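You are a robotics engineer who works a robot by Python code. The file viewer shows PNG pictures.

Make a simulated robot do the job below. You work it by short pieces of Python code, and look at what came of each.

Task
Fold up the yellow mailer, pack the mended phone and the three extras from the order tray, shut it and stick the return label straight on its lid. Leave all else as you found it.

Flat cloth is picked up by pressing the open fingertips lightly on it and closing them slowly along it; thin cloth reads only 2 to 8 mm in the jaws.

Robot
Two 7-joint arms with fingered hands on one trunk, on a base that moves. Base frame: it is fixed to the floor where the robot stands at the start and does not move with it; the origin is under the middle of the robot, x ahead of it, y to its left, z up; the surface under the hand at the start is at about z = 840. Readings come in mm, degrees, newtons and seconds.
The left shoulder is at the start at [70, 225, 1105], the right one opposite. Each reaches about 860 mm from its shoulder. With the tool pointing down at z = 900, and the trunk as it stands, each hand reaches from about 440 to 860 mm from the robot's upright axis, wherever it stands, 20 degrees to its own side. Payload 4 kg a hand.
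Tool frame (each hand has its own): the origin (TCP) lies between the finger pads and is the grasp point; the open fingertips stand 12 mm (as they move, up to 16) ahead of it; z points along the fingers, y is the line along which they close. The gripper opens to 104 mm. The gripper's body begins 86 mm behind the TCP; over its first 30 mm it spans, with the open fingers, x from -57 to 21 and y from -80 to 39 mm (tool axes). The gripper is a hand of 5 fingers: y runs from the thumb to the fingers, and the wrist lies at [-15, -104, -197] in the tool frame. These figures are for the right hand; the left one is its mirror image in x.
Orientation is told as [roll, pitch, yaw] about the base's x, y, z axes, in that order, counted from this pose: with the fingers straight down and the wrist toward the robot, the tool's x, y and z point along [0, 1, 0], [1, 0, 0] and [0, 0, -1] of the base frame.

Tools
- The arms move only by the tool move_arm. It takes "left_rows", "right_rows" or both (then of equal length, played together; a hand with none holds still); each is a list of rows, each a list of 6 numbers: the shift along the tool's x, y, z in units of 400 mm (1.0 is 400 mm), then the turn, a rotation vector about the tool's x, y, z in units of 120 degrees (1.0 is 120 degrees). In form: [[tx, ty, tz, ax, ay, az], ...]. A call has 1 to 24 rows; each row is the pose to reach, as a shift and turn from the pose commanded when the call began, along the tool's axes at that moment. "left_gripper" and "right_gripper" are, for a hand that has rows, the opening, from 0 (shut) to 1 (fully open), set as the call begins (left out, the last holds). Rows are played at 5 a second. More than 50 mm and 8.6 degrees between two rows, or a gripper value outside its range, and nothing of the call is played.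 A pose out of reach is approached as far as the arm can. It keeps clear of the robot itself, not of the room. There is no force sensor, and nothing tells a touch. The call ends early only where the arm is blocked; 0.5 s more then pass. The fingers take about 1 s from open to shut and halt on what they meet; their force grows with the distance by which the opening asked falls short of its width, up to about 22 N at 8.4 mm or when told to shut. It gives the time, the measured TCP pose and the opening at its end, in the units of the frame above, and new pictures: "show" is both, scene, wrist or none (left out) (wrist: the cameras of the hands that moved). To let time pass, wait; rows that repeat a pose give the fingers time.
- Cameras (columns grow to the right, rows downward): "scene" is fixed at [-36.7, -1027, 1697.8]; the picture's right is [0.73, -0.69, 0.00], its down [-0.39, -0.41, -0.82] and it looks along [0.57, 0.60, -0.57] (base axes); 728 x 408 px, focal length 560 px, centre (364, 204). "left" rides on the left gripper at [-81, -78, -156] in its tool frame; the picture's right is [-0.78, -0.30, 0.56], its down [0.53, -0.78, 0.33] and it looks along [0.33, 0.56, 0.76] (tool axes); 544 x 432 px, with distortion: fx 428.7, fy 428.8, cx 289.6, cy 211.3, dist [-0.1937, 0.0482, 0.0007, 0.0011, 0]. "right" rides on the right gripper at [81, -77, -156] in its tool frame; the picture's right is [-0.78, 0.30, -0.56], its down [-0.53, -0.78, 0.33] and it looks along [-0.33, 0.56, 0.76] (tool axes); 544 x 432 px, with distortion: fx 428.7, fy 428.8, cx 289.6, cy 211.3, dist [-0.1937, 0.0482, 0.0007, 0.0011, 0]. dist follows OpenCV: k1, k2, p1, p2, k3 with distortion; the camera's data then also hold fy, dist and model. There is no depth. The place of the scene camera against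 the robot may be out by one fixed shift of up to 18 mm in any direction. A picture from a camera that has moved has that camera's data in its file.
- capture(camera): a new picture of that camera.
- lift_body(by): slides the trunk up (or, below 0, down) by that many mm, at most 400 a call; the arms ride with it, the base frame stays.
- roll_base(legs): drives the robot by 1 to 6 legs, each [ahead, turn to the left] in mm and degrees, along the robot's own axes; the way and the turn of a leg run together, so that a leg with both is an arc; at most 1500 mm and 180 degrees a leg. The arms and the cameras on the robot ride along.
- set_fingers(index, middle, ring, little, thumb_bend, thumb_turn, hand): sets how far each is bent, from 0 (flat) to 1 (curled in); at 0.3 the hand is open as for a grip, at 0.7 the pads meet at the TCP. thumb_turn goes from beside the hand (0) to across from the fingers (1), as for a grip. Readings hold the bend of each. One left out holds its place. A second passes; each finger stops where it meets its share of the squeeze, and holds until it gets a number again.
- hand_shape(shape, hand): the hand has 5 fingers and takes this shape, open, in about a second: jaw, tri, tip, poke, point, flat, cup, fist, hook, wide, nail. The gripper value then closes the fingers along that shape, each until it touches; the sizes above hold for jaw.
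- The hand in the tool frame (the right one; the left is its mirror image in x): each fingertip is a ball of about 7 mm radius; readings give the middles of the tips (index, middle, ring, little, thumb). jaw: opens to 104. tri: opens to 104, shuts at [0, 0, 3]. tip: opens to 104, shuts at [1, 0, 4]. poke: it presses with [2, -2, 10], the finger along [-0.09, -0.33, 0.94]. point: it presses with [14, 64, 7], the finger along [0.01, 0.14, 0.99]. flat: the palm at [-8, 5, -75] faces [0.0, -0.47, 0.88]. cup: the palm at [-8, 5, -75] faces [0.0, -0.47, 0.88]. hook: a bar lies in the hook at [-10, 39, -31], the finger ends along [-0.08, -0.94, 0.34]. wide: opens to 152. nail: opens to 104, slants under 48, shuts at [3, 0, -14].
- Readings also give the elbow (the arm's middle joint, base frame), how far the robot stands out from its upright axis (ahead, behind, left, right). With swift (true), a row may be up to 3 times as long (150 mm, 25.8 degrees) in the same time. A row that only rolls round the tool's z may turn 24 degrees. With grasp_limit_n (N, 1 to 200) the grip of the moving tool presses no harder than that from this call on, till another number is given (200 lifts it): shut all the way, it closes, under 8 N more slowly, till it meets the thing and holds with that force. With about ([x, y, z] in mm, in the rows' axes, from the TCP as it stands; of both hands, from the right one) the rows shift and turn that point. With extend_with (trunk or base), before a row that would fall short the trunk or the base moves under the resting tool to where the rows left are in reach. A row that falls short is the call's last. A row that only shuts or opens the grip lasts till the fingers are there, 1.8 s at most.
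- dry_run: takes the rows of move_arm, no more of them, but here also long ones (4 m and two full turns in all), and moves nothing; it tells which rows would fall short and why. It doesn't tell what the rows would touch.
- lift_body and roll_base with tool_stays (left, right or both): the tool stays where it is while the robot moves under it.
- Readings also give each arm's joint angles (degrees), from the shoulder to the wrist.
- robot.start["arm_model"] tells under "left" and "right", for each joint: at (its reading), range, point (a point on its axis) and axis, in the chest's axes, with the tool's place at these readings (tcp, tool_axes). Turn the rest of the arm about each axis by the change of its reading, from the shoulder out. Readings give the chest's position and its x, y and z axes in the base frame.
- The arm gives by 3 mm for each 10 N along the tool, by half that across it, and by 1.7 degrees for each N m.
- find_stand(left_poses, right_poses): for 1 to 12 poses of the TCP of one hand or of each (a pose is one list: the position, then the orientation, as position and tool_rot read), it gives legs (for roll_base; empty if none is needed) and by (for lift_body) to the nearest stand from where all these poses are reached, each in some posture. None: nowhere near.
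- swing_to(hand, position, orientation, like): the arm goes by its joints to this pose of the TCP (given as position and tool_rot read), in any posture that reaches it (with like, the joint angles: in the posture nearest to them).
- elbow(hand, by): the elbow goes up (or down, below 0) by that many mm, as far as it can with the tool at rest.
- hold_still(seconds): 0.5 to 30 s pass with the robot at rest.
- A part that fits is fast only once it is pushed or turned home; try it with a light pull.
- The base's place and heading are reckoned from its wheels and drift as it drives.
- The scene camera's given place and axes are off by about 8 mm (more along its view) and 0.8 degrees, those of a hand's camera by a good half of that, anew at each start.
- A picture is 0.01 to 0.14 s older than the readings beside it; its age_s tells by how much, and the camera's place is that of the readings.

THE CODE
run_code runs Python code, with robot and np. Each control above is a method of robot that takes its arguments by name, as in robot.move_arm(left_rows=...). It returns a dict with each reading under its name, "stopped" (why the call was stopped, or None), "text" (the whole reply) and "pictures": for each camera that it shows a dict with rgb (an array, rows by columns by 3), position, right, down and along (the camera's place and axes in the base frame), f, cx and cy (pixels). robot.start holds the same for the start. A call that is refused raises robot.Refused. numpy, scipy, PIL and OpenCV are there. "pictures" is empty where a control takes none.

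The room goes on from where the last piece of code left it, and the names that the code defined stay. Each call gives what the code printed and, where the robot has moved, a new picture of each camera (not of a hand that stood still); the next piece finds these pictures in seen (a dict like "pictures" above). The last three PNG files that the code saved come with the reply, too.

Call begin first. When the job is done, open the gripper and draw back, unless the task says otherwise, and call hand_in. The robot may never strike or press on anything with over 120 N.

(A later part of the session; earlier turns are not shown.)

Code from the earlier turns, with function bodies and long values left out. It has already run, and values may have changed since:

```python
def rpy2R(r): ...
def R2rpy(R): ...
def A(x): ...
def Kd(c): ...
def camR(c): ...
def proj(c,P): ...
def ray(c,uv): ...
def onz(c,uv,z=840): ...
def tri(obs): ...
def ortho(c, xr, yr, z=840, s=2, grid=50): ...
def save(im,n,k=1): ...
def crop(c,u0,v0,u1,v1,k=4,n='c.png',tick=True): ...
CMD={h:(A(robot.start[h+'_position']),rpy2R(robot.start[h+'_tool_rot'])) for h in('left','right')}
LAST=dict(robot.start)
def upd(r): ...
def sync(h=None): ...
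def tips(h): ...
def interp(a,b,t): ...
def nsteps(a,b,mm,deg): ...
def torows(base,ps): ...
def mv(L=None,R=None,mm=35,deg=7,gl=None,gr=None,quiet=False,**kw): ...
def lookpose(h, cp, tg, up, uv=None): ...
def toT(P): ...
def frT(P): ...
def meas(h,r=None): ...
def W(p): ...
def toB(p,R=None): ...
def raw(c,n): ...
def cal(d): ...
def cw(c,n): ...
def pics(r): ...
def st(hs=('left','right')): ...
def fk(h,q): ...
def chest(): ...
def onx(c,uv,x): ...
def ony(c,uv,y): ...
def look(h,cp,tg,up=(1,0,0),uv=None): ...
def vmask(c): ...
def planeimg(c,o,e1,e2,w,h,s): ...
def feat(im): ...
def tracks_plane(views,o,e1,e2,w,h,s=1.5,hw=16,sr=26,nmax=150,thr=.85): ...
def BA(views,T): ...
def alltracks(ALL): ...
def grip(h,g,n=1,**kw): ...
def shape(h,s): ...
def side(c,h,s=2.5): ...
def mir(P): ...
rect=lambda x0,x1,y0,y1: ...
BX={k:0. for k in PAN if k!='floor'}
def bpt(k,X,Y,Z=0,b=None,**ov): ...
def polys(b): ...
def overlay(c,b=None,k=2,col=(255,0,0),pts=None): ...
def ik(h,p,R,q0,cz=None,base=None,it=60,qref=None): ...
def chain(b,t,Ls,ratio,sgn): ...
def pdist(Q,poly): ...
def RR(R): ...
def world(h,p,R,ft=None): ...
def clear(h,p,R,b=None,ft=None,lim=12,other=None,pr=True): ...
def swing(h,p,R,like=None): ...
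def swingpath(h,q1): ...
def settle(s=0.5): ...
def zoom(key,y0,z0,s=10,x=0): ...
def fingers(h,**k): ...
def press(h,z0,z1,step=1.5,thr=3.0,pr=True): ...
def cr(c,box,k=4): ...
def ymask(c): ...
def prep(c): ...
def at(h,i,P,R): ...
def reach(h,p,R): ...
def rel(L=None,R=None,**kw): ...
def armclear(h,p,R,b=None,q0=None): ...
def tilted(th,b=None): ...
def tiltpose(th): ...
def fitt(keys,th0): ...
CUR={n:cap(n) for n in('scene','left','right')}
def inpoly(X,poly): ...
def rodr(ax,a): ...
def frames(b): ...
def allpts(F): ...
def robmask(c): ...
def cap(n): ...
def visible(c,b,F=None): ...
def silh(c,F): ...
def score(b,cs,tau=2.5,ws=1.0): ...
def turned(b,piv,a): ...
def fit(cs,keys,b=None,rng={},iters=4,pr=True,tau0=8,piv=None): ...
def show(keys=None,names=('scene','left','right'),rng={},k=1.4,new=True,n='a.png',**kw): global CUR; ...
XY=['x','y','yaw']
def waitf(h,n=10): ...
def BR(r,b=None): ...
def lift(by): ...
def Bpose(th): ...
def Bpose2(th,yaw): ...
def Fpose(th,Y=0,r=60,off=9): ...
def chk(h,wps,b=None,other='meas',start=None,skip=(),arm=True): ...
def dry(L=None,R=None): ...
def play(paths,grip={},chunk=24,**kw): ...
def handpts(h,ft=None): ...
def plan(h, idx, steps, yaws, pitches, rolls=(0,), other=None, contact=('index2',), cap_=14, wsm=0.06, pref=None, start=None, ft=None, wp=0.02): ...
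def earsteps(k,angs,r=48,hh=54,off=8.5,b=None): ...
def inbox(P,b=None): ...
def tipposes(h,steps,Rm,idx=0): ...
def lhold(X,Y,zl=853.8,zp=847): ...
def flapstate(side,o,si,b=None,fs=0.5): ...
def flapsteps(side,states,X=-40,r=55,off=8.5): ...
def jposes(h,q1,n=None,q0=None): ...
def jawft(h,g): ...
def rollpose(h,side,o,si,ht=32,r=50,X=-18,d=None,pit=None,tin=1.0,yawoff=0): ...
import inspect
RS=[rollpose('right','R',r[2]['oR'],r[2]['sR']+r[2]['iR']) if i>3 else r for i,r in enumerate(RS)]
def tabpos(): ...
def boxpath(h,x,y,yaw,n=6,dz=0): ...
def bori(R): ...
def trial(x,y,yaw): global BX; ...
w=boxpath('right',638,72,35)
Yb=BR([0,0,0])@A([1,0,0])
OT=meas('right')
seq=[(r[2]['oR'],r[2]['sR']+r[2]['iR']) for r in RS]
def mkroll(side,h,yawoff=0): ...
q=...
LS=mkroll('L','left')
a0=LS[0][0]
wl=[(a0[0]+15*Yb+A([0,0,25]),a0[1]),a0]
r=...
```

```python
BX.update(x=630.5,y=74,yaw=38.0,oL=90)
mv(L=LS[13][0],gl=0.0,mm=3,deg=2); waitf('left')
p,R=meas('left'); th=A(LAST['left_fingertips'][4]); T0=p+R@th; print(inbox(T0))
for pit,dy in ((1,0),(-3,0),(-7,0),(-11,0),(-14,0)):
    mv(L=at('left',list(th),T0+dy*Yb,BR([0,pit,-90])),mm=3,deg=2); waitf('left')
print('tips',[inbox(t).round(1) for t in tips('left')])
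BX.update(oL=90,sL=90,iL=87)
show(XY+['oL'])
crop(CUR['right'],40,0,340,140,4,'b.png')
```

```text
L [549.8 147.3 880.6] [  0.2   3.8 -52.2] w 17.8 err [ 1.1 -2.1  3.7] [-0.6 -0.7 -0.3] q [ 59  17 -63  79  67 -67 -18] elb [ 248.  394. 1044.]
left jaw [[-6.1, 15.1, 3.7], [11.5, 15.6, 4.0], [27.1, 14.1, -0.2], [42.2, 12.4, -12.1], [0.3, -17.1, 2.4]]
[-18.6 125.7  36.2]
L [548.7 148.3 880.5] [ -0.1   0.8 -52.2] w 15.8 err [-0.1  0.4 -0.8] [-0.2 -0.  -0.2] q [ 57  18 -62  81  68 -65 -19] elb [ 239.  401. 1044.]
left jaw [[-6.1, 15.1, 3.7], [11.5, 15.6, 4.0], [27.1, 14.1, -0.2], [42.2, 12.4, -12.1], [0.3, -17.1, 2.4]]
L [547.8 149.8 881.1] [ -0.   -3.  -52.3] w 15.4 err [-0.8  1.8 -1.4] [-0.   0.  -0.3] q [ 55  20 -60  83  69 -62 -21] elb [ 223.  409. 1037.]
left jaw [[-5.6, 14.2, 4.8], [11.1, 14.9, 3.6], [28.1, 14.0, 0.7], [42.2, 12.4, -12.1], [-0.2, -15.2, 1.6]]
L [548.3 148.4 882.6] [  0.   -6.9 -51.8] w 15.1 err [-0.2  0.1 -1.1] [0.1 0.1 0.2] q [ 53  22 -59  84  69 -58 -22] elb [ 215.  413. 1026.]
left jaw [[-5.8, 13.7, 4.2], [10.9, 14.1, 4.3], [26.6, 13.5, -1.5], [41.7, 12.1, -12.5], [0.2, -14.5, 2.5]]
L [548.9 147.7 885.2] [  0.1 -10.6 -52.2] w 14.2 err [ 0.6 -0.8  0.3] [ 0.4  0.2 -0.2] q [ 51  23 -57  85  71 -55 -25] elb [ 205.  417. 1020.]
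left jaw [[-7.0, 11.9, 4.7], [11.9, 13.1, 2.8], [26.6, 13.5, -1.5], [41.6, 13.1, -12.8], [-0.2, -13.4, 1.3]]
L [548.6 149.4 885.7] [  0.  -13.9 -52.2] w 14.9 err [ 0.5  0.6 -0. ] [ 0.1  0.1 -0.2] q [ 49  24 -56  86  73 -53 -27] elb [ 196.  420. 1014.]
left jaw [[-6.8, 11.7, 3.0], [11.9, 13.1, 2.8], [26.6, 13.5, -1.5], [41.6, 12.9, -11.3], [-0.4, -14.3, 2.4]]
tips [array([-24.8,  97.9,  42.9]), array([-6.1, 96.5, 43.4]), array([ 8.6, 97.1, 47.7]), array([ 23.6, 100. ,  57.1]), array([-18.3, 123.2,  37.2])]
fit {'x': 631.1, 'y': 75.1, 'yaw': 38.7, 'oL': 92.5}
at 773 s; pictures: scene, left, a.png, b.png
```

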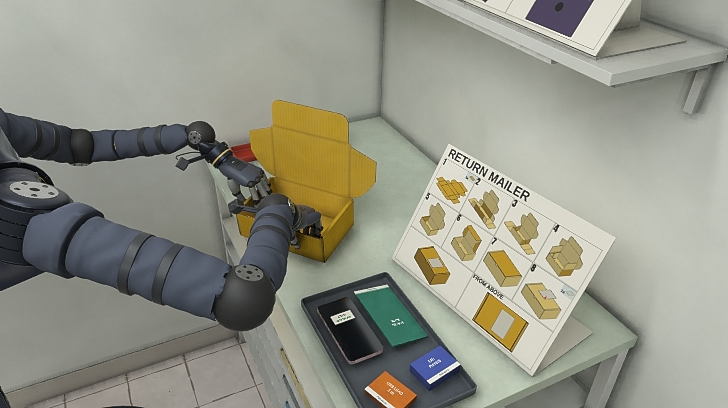

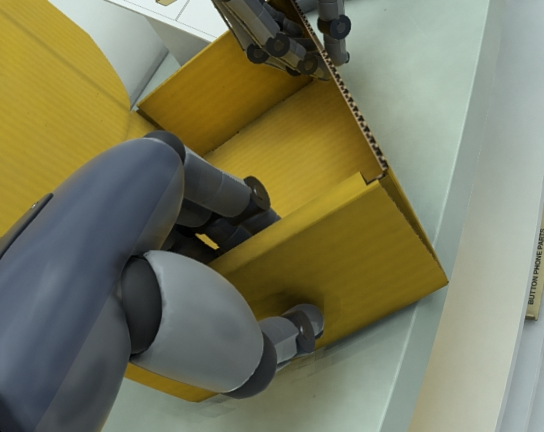

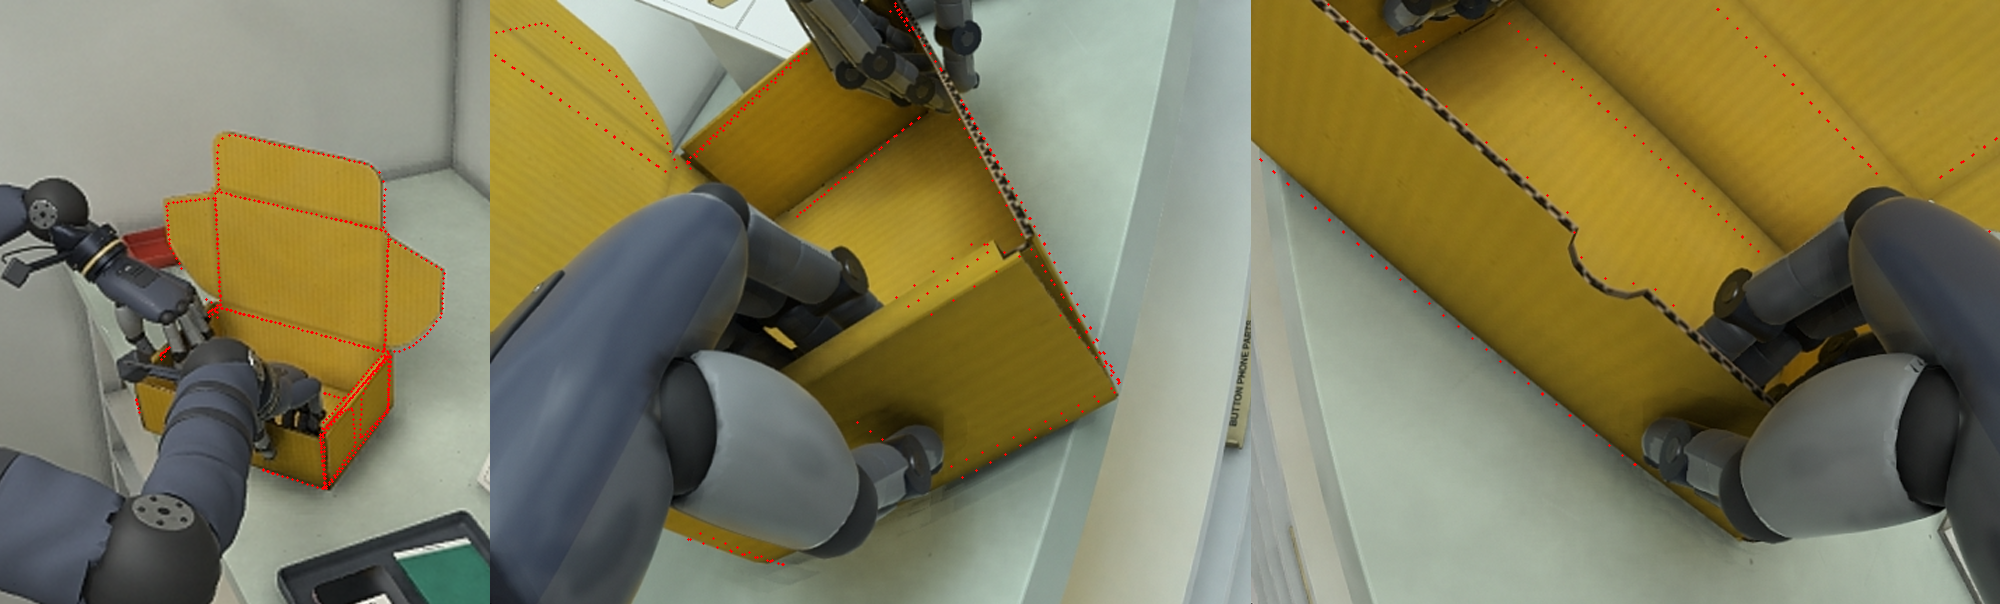

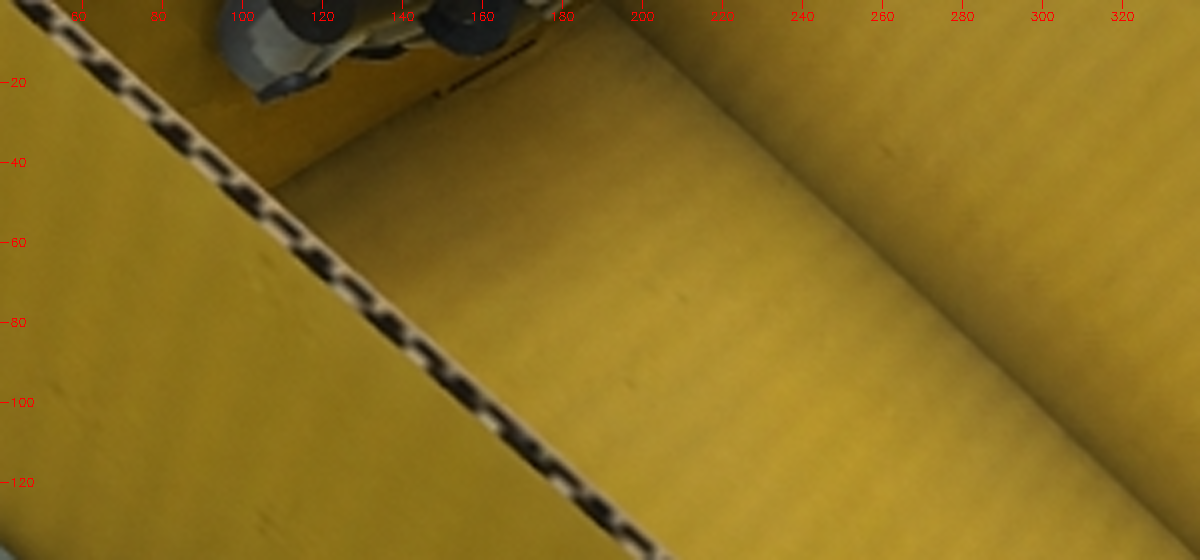

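```python
mv(L=at('left',list(th),T0-A([0,0,4]),BR([0,-12,-90])),mm=2,deg=2); waitf('left')
print('tips',[inbox(t).round(1) for t in tips('left')])
show(XY+['oL'])
c=CUR['right']; crop(c,40,0,340,140,4,'b.png')
for pit in (-12,-6,0):
  for hh in (30,26,22,18):
    Rm=BR([0,pit,-90]); ft=jawft('left',0.12); ps=at('left',ft[4],bpt('floor',-18,124.5,hh),Rm); print(pit,hh,end=' ')
    clear('left',*ps,ft=ft,lim=8)
```

```text
L [548.3 148.7 882.6] [ -0.1 -12.1 -51.6] w 13.9 err [-0.1 -0.1  1.5] [-0.1  0.  -0.3] q [ 50  23 -57  86  71 -54 -25] elb [ 200.  420. 1015.]
left jaw [[-7.0, 11.1, 3.7], [10.7, 12.0, 2.8], [27.1, 12.2, -1.2], [42.0, 13.6, -12.5], [-0.3, -13.1, 1.7]]
tips [array([-25.8,  97.7,  38.2]), array([-8.1, 96.9, 39.3]), array([ 8.3, 97.4, 43.2]), array([23.2, 98.3, 54.5]), array([-19. , 121.7,  35.1])]
fit {'x': 629.9, 'y': 75.5, 'yaw': 38.7, 'oL': 93.6}
-12 30    l [546.1 151.4 878.3] iL/little2:-3 sL/little1:-0 eFL/thumb2:1 oL/thumb2:2 eBL/little2:6
-12 26    l [546.1 151.4 874.3] iL/little2:-3 sL/little1:-0 eFL/thumb2:1 oL/thumb2:1 eBL/little2:6
-12 22    l [546.1 151.4 870.3] iL/little2:-3 sL/little0:-2 oL/thumb2:1 eFL/thumb2:1 eBL/little2:6
-12 18    l [546.1 151.4 866.3] iL/little2:-3 sL/little0:-3 oL/thumb2:1 eFL/thumb2:1 eBL/little2:6
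-6 30    l [546.4 151.  876.9] iL/little2:-1 eFL/thumb2:1 oL/thumb2:2 sL/little1:5
-6 26    l [546.4 151.  872.9] iL/little2:-0 eFL/thumb2:1 oL/thumb2:1 sL/little0:4
-6 22    l [546.4 151.  868.9] iL/little2:-0 oL/thumb2:1 eFL/thumb2:1 sL/little0:4
-6 18    l [546.4 151.  864.9] iL/little2:-0 oL/thumb2:1 eFL/thumb2:1 sL/little0:3
0 30    l [546.6 150.8 875.5] iL/middle2:-0 eFL/thumb2:1 oL/thumb2:2
0 26    l [546.6 150.8 871.5] iL/middle2:-0 eFL/thumb2:1 oL/thumb2:1
0 22    l [546.6 150.8 867.5] iL/middle2:-0 oL/thumb2:1 eFL/thumb2:1
0 18    l [546.6 150.8 863.5] iL/middle2:-0 oL/thumb2:1 eFL/thumb2:1
at 776 s; pictures: scene, left, a.png, b.png
```

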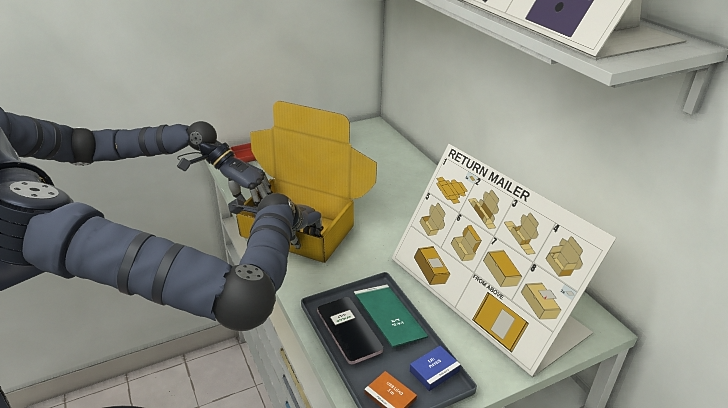

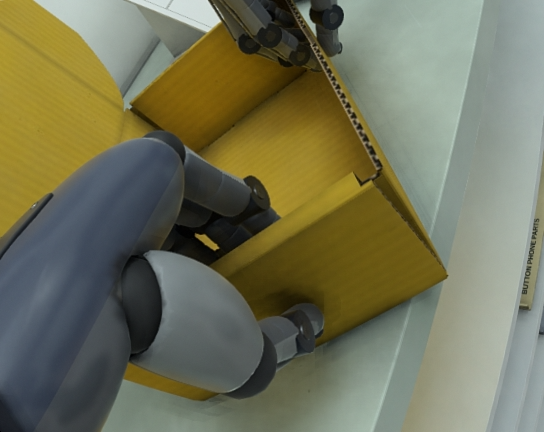

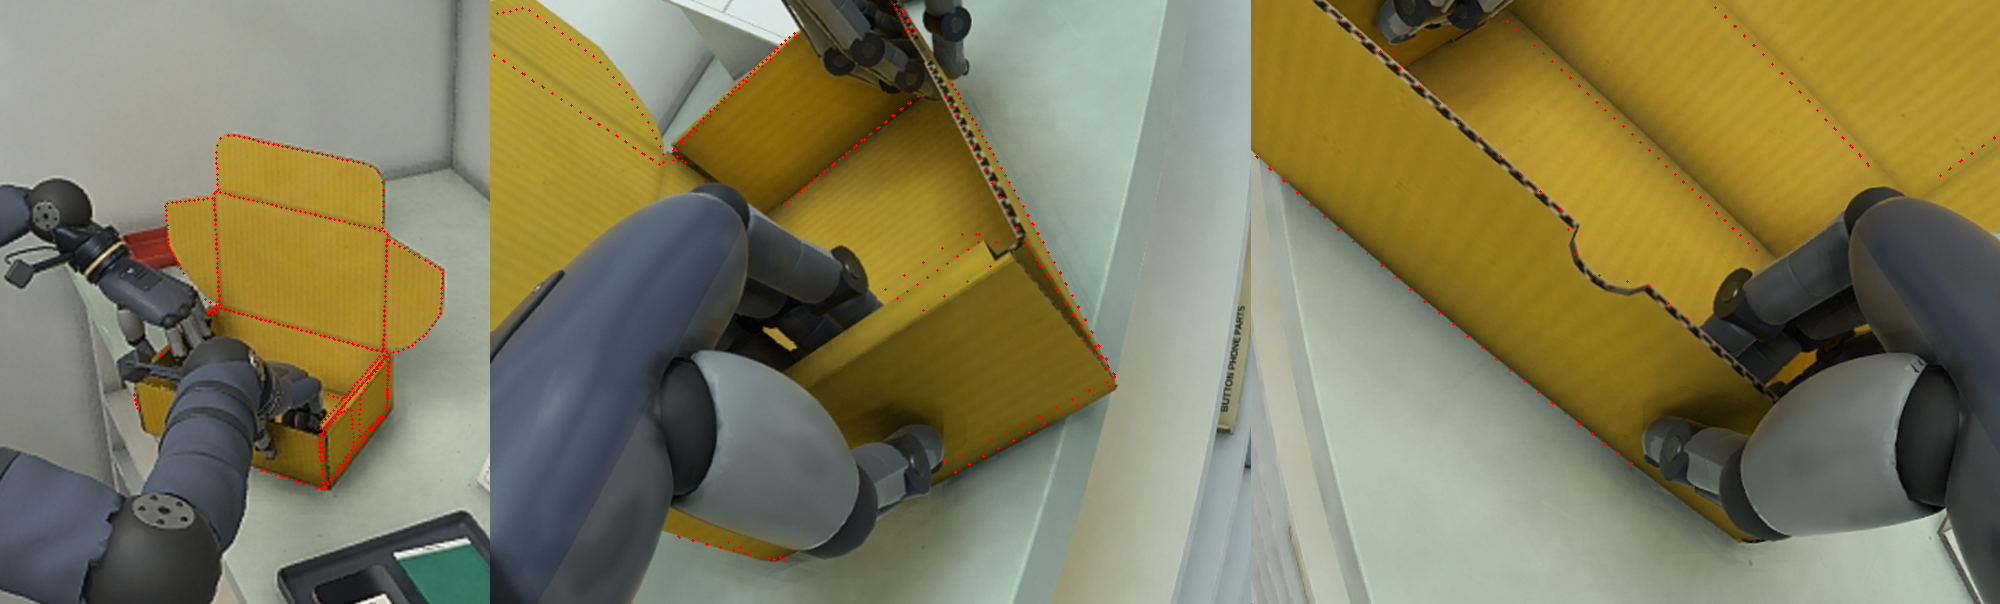

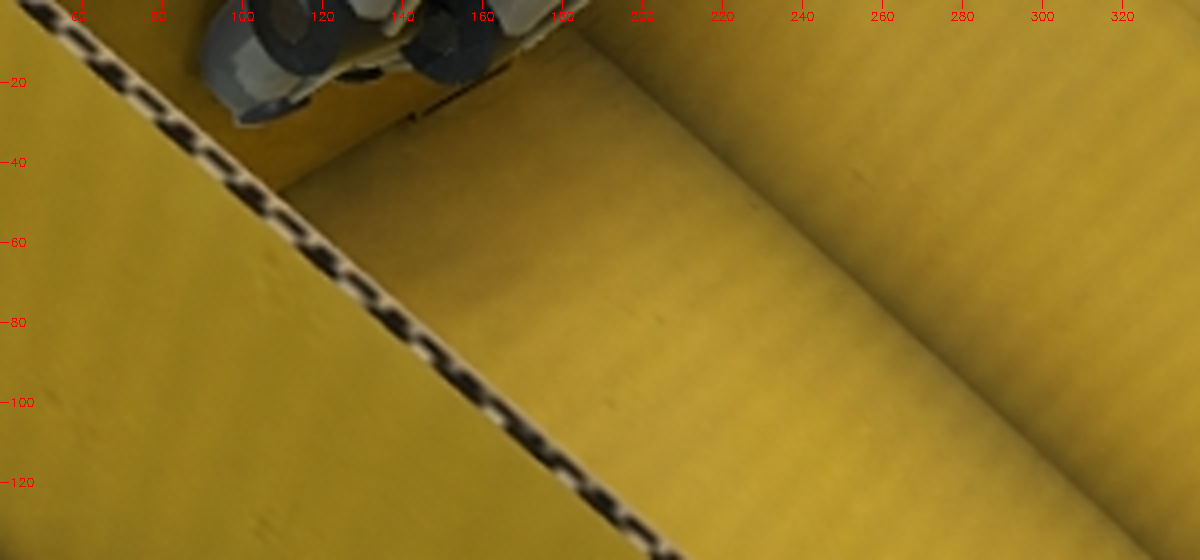

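```python
show(XY+['pitch','roll','z','B','F'],new=False,n='c.png')
c=CUR['right']
for uv in [(108,47),(142,29),(145,28),(167,15),(182,7)]:
    o,d=c['position'] if False else (None,None)
    P=onz(c,uv,844.5); q=np.ravel(inbox(P)); P=onz(c,uv,844.5+1.3-q[2]); print(uv, np.ravel(inbox(P)).round(1))
BX.update(pitch=0.,roll=0.,z=843)
grip('left',0.2); waitf('left')
show(XY+['oL'])
crop(CUR['right'],40,0,340,140,4,'b.png')
```

```text
fit {'x': 630.9, 'y': 76.4, 'yaw': 38.4, 'pitch': -2.5, 'roll': 0.6, 'z': 843.6, 'B': 84.6, 'F': 88.1}
(108, 47) [-3.3 99.3  1.4]
(142, 29) [27.7 98.   1.5]
(145, 28) [30.3 97.5  1.5]
(167, 15) [54.9 97.7  1.6]
(182, 7) [72.8 97.4  1.7]
left jaw [[-7.4, 15.0, 3.2], [11.3, 15.0, 3.2], [27.1, 15.6, -1.0], [41.5, 16.7, -12.0], [0.6, -17.6, 1.8]]
fit {'x': 629.4, 'y': 74.0, 'yaw': 37.8, 'oL': 94.1}
at 777 s; pictures: scene, left, c.png, a.png, b.png
```

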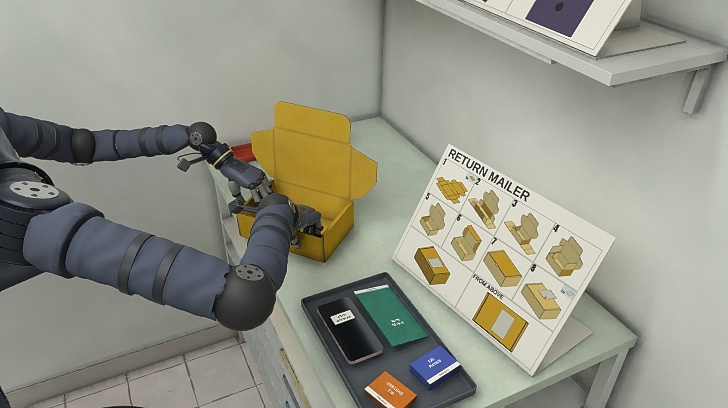

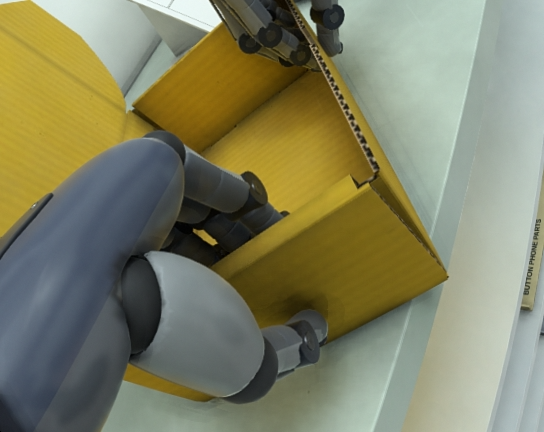

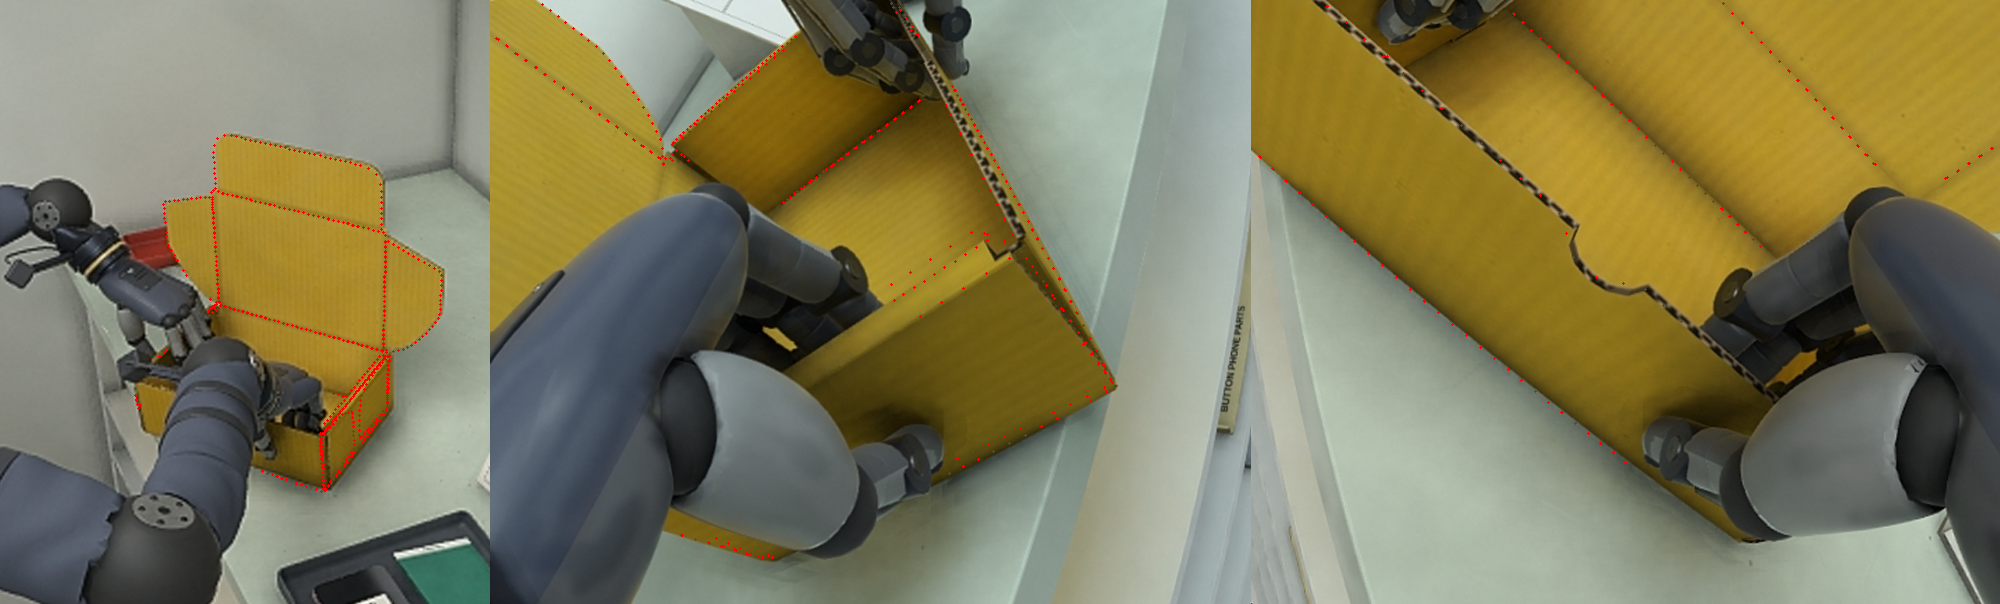

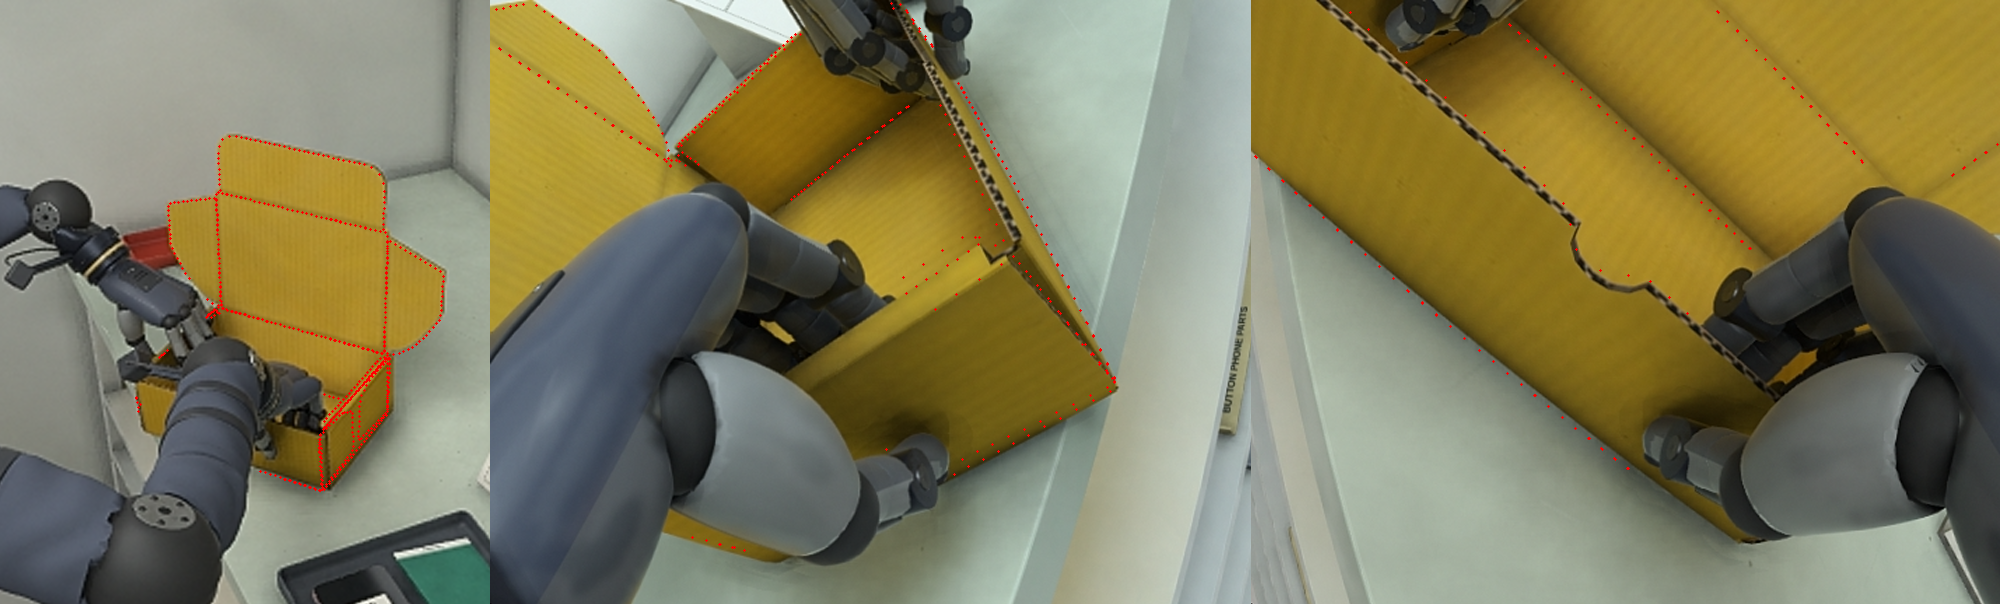

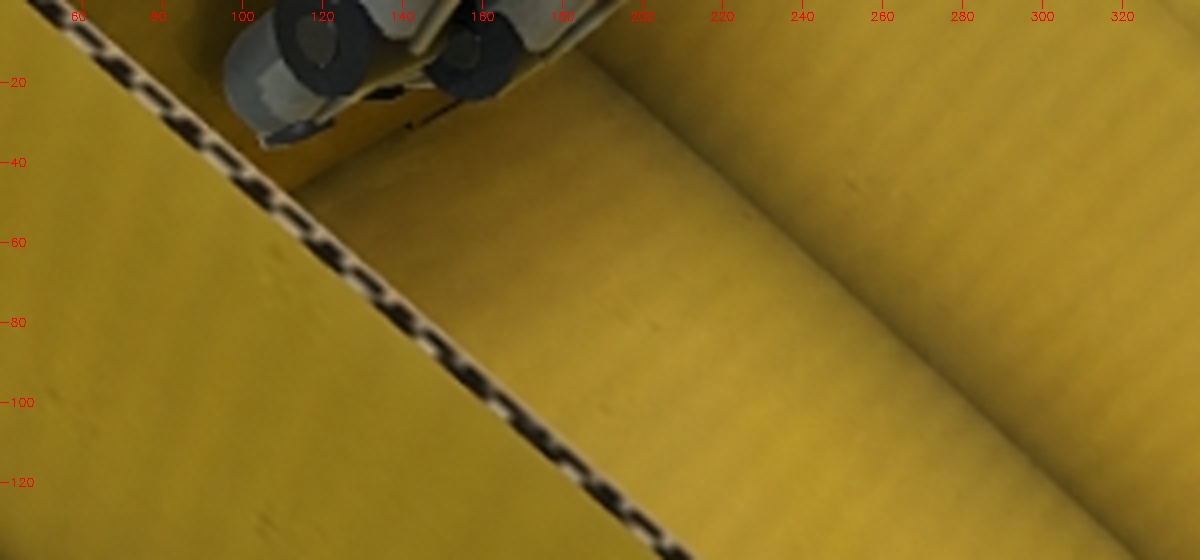

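```python
grip('left',0.26); waitf('left')
mv(L=(bpt('floor',-12,108.5,36),BR([0,-4,-90])),mm=3,deg=3)
mv(L=(bpt('floor',-12,109.5,19),BR([0,-1,-90])),mm=4,deg=3); settle()
print('tips',[inbox(t).round(1) for t in tips('left')])
grip('left',0.0); waitf('left'); settle(1.0); st(['left'])
print('tips',[inbox(t).round(1) for t in tips('left')])
show(XY+['oL'])
crop(CUR['right'],40,0,340,140,4,'b.png')
```

```text
left jaw [[-6.0, 20.2, 4.6], [12.1, 20.2, 4.0], [27.1, 20.4, 0.2], [42.1, 23.0, -10.7], [0.1, -21.3, 2.9]]
L [554.1 154.2 879.9] [  0.1  -3.9 -52.3] w 26.8 err [0.7 1.8 0.9] [ 0.1 -0.  -0.1] q [ 55  20 -60  81  69 -61 -23] elb [ 227.  404. 1033.]
L [553.5 154.1 859.2] [ -0.1  -0.9 -52.3] w 26.8 err [ 0.7  0.9 -2.8] [ 0.   0.1 -0.1] q [ 55  19 -61  78  68 -62 -23] elb [ 228.  395. 1032.]
tips [array([-17. ,  89.4,  12.1]), array([ 1.1, 89.4, 12.7]), array([16.1, 89.2, 16.5]), array([31.1, 86.8, 27.4]), array([-10.8, 130.9,  13.2])]
left jaw [[-5.1, 9.5, 2.7], [10.7, 9.9, 2.6], [27.0, 11.2, 0.5], [41.9, 10.1, -11.6], [0.0, -8.4, 0.5]]
L [551.5 155.9 861.2] [ -0.1  -0.7 -52.4] w 9.4 err [-1.3  2.7 -0.8] [ 0.2  0.3 -0.2] q [ 55  19 -61  79  68 -62 -23] elb [ 227.  399. 1031.]
tips [array([-16.5, 102.9,  15.6]), array([ -0.7, 102.4,  15.7]), array([ 16.2, 102.2,  18.1]), array([ 30.5, 102.3,  29.8]), array([-12. , 121.7,  15.4])]
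fit {'x': 629.9, 'y': 74.3, 'yaw': 38.7, 'oL': 87.6}
at 787 s; pictures: scene, left, a.png, b.png
```

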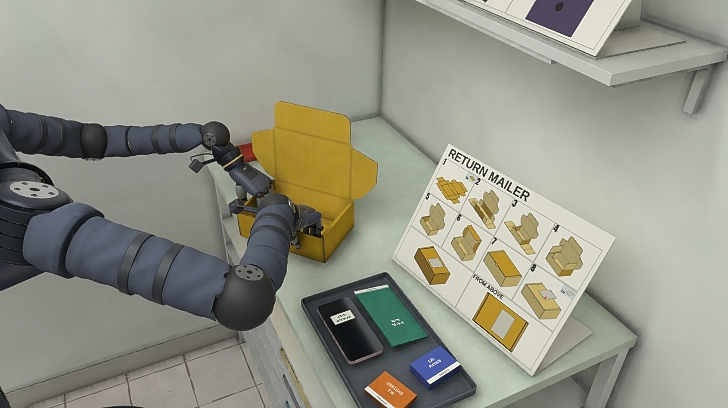

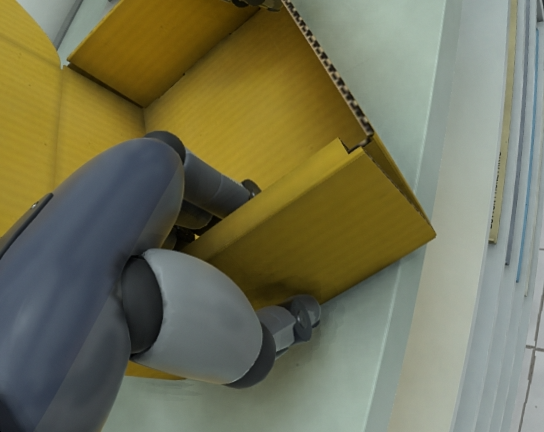

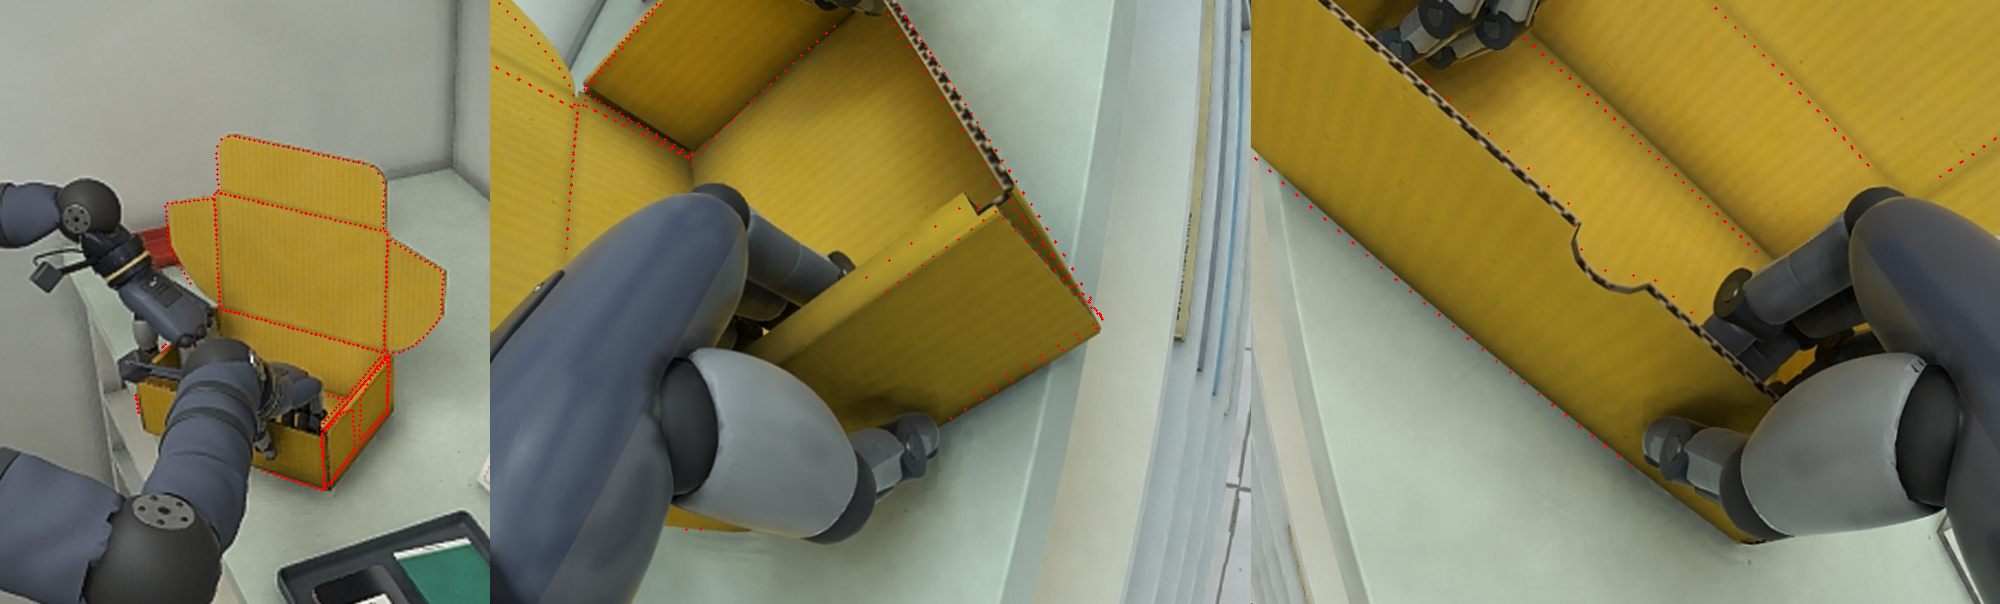

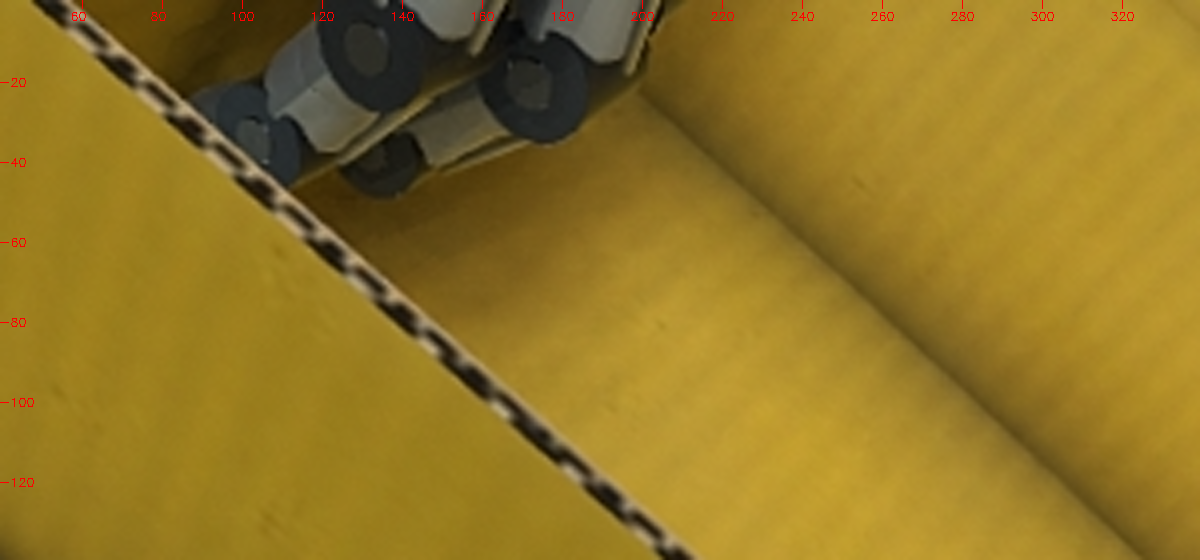

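```python
p,R=meas('left'); th=A(LAST['left_fingertips'][4]); T0=p+R@th
for pit,dz in ((2,-1),(5,-2)):
    mv(L=at('left',list(th),T0+A([0,0,dz]),BR([0,pit,-90])),mm=2,deg=2); waitf('left')
grip('left',0.28); waitf('left')
mv(L=[(bpt('floor',-12,110,30),BR([0,0,-90])),(bpt('floor',-12,112,100),BR([0,-5,-90])),(bpt('floor',-40,130,140),BR([0,-5,-70]))],mm=15); settle()
BX.update(oL=90,sL=90,iL=90)
show(XY+['F','B','oL'])
crop(CUR['right'],40,0,340,140,4,'b.png')
```

```text
L [551.4 155.7 859.5] [  0.1   1.7 -51.6] w 9.4 err [-0.4 -0.2 -0.3] [-0.2 -0.3 -0.3] q [ 56  18 -62  78  67 -64 -21] elb [ 234.  395. 1033.]
left jaw [[-5.1, 9.5, 2.7], [11.1, 10.9, 3.9], [27.4, 10.1, -0.5], [43.1, 9.5, -13.1], [-0.6, -9.3, 2.7]]
L [551.5 155.5 859. ] [ -0.    4.8 -51.6] w 9.5 err [-0.3 -0.3  0.7] [-0.2 -0.1 -0.3] q [ 57  16 -63  76  66 -66 -20] elb [ 242.  389. 1038.]
left jaw [[-5.1, 9.5, 2.7], [11.5, 9.8, 3.4], [26.7, 10.3, -0.2], [41.8, 10.0, -12.9], [-0.6, -9.3, 2.7]]
left jaw [[-5.0, 21.4, 4.2], [11.5, 20.4, 3.8], [26.7, 22.0, 0.0], [42.5, 24.2, -13.3], [-0.5, -22.1, 2.7]]
L [518.  151.4 982.4] [  0.   -5.1 -31. ] w 26.4 err [ 0.6  0.6 -0.6] [-0.1 -0.1  0.3] q [ 59  25 -57 105  53 -73  18] elb [ 218.  434. 1059.]
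fit {'x': 631.5, 'y': 73.3, 'yaw': 38.0, 'F': 84.5, 'B': 85.5, 'oL': 87.0}
at 795 s; pictures: scene, left, a.png, b.png
```

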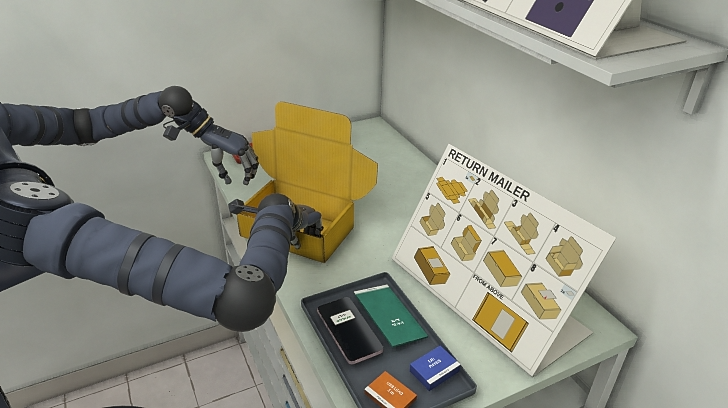

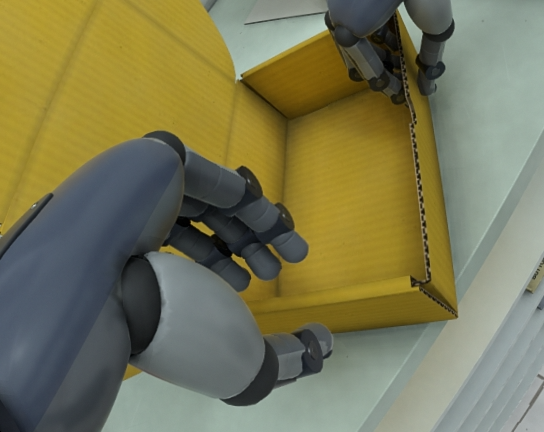

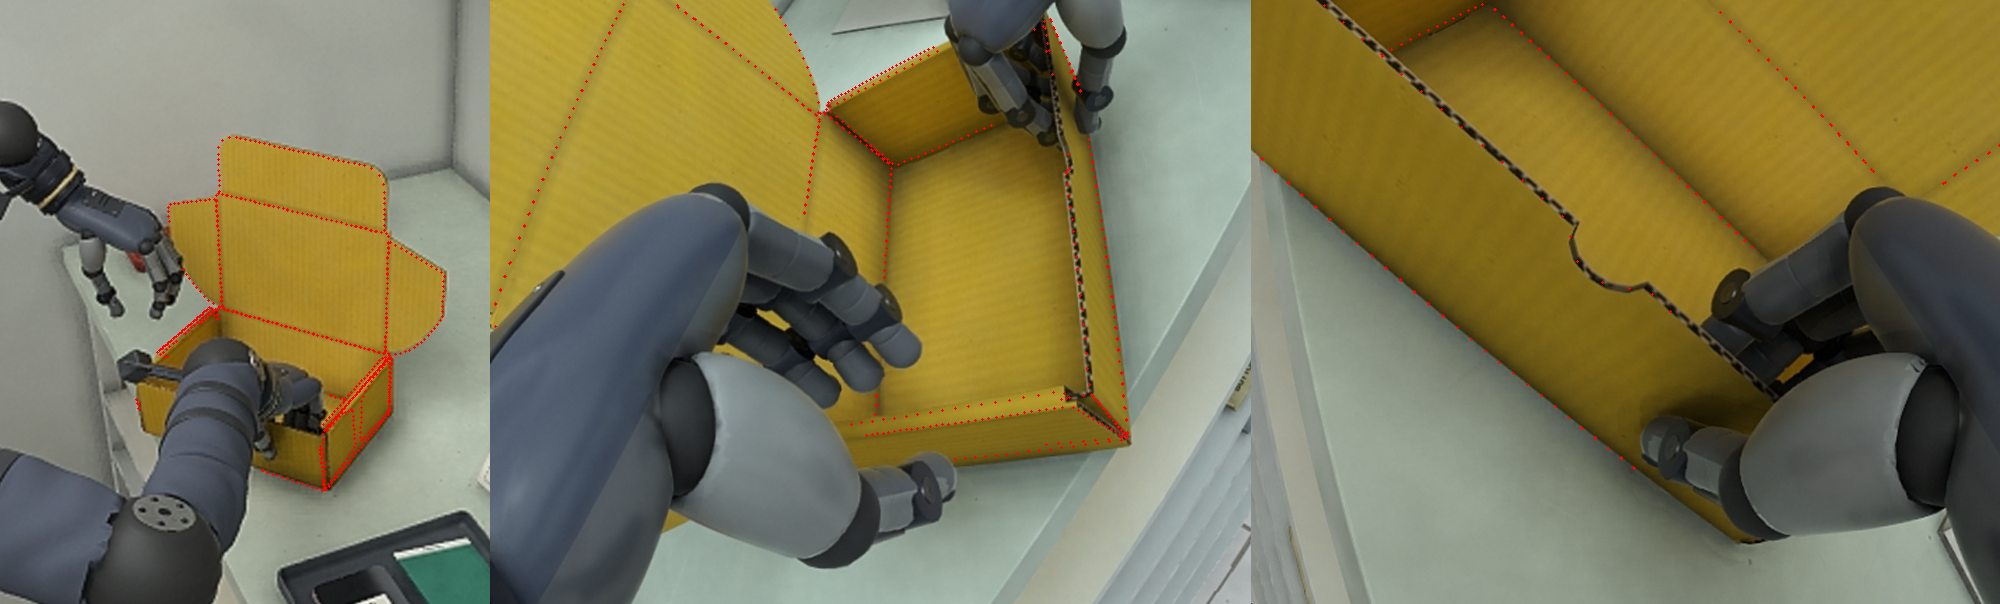

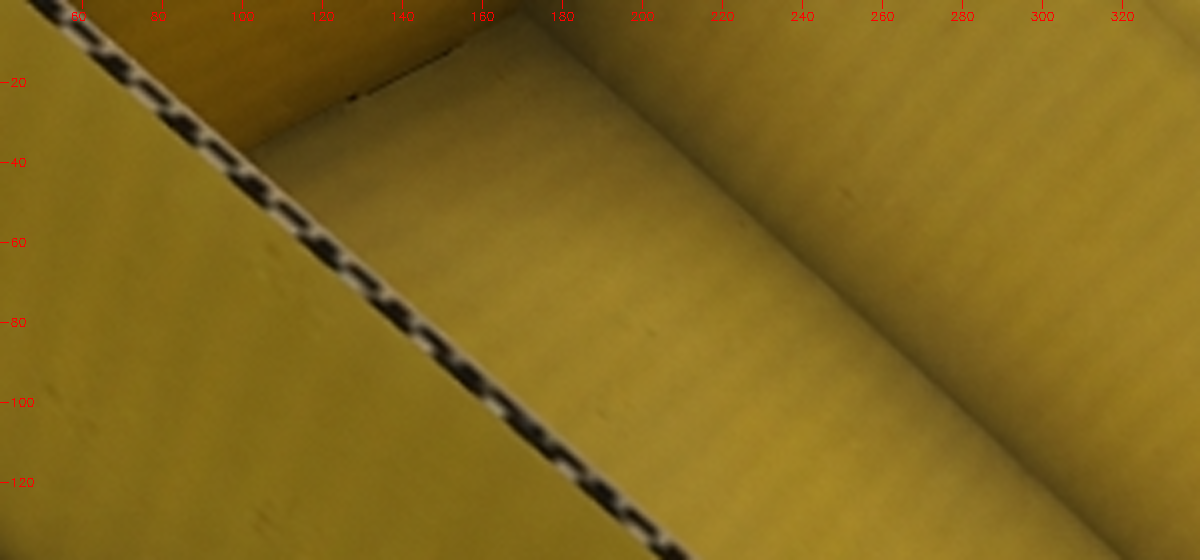

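```python
mv(L=(A([450,300,1020]),rpy2R([0,-5,-20])),mm=15,deg=5); settle()
p,R=CMD['right']; mv(R=(A([p[0],p[1],884.6]),R),mm=3); settle()
w=boxpath('right',628,120,8); print(dry(R=w))
mv(R=w,mm=8,deg=3); settle()
BX.update(x=628,y=120,yaw=8)
grip('right',0.3); waitf('right')
p,R=CMD['right']; mv(R=(p+A([0,0,75]),R),mm=15); settle()
show(XY+['F','B','oL','oR'],rng={'x':(610,650),'y':(100,140),'yaw':(0,16)})
```

```text
L [ 455.9  287.3 1017.2] [  0.1  -5.2 -21. ] w 26.4 err [ 0.3 -0.3  0.3] [ 0.  -0.2 -0.1] q [ 54  48 -46 118  62 -74  19] elb [ 121.  517. 1080.]
R [604.5 -16.6 880.8] [ 0.  -8.5 47.2] w 0.0 err [ 3.2 -0.5  3.8] [ 0.4 -0.3  0.2] q [ 65  56 -83 104  51 -38  31] elb [ 385. -394. 1124.]
Traceback (most recent call last):
  File "code128", line 1, in <module>
    mv(L=(A([450,300,1020]),rpy2R([0,-5,-20])),mm=15,deg=5); settle()
    ~~^^^^^^^^^^^^^^^^^^^^^^^^^^^^^^^^^^^^^^^^^^^^^^^^^^^^^
  File "code3", line 59, in mv
    r=play(paths,g,**kw)
  File "code61", line 26, in play
    if 'left' in paths and e1>ELB and e1>e0+1: st(); raise RuntimeError('left elbow near wall')
                                                     ^^^^^^^^^^^^^^^^^^^^^^^^^^^^^^^^^^^^^^^^^^
RuntimeError: left elbow near wall
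at 798 s; pictures: scene, left
```

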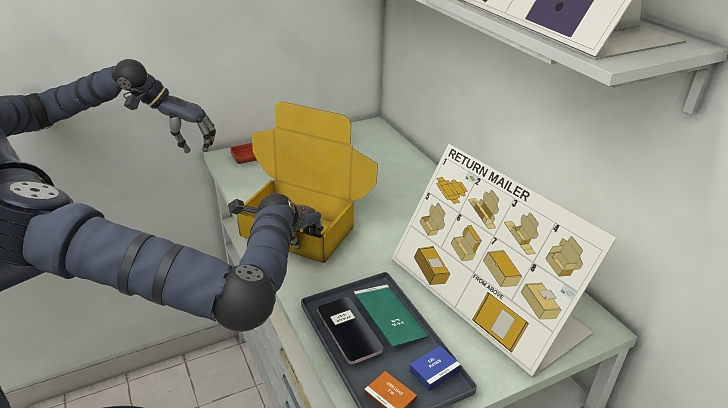

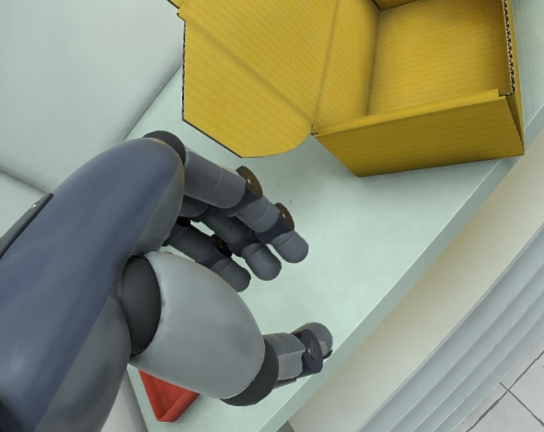

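```python
src=inspect.getsource(play).replace("""        if 'left' in paths and e1>ELB and e1>e0+1: st(); raise RuntimeError('left elbow near wall')""",
"""        if 'left' in paths and e1>ELB-12 and e1>e0+1:
            upd(robot.elbow(hand='left',by=-80)); e2=W(LAST['left_elbow'])[1]; print('elbow lowered',round(e1),round(e2))
            if e2>ELB: st(); raise RuntimeError('left elbow near wall')""")
exec(src)
upd(robot.elbow(hand='left',by=-90)); st(['left'])
p,R=CMD['right']; mv(R=(A([p[0],p[1],881.3]),R),mm=3); settle()
w=boxpath('right',628,120,8); print(dry(R=w))
mv(R=w,mm=8,deg=3); settle()
BX.update(x=628,y=120,yaw=8)
grip('right',0.3); waitf('right')
p,R=CMD['right']; mv(R=(p+A([0,0,75]),R),mm=15); settle()
show(XY+['F','B','oL','oR'],rng={'x':(610,650),'y':(100,140),'yaw':(0,16)})
```

```text
L [ 455.9  287.8 1016.3] [ -0.1  -5.2 -21.1] w 26.4 err [ 0.3  0.2 -0.6] [-0.2 -0.2 -0.2] q [ 40  32 -23 118  52 -91   7] elb [141. 453. 999.]
R [602.8 -16.8 882. ] [ 0.2 -8.3 47.1] w 0.0 err [ 1.6 -0.7  0.7] [ 0.4 -0.1  0.1] q [ 65  56 -83 104  51 -38  31] elb [ 385. -394. 1124.]
dry: every row is in reach
True
R [559.8  58.  882. ] [ 0.  -7.9 17.3] w 0.0 err [2.6 0.4 0.7] [-0.   0.1  0.3] q [ 58  38 -78 112  20 -78  75] elb [ 408. -305. 1064.]
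right jaw [[5.0, 21.9, 4.1], [-10.6, 21.2, 4.1], [-27.1, 22.7, -0.1], [-43.7, 25.1, -12.5], [0.6, -23.5, 3.1]]
R [558.6  57.7 955.4] [ 0.1 -7.9 17.3] w 29.9 err [ 1.5  0.1 -0.9] [0.1 0.1 0.3] q [ 64  38 -73 117  29 -85  72] elb [ 423. -303. 1095.]
fit {'x': 623.6, 'y': 127.4, 'yaw': 13.3, 'F': 84.3, 'B': 85.5, 'oL': 89.3, 'oR': 85.3}
at 808 s; pictures: scene, right, a.png
```

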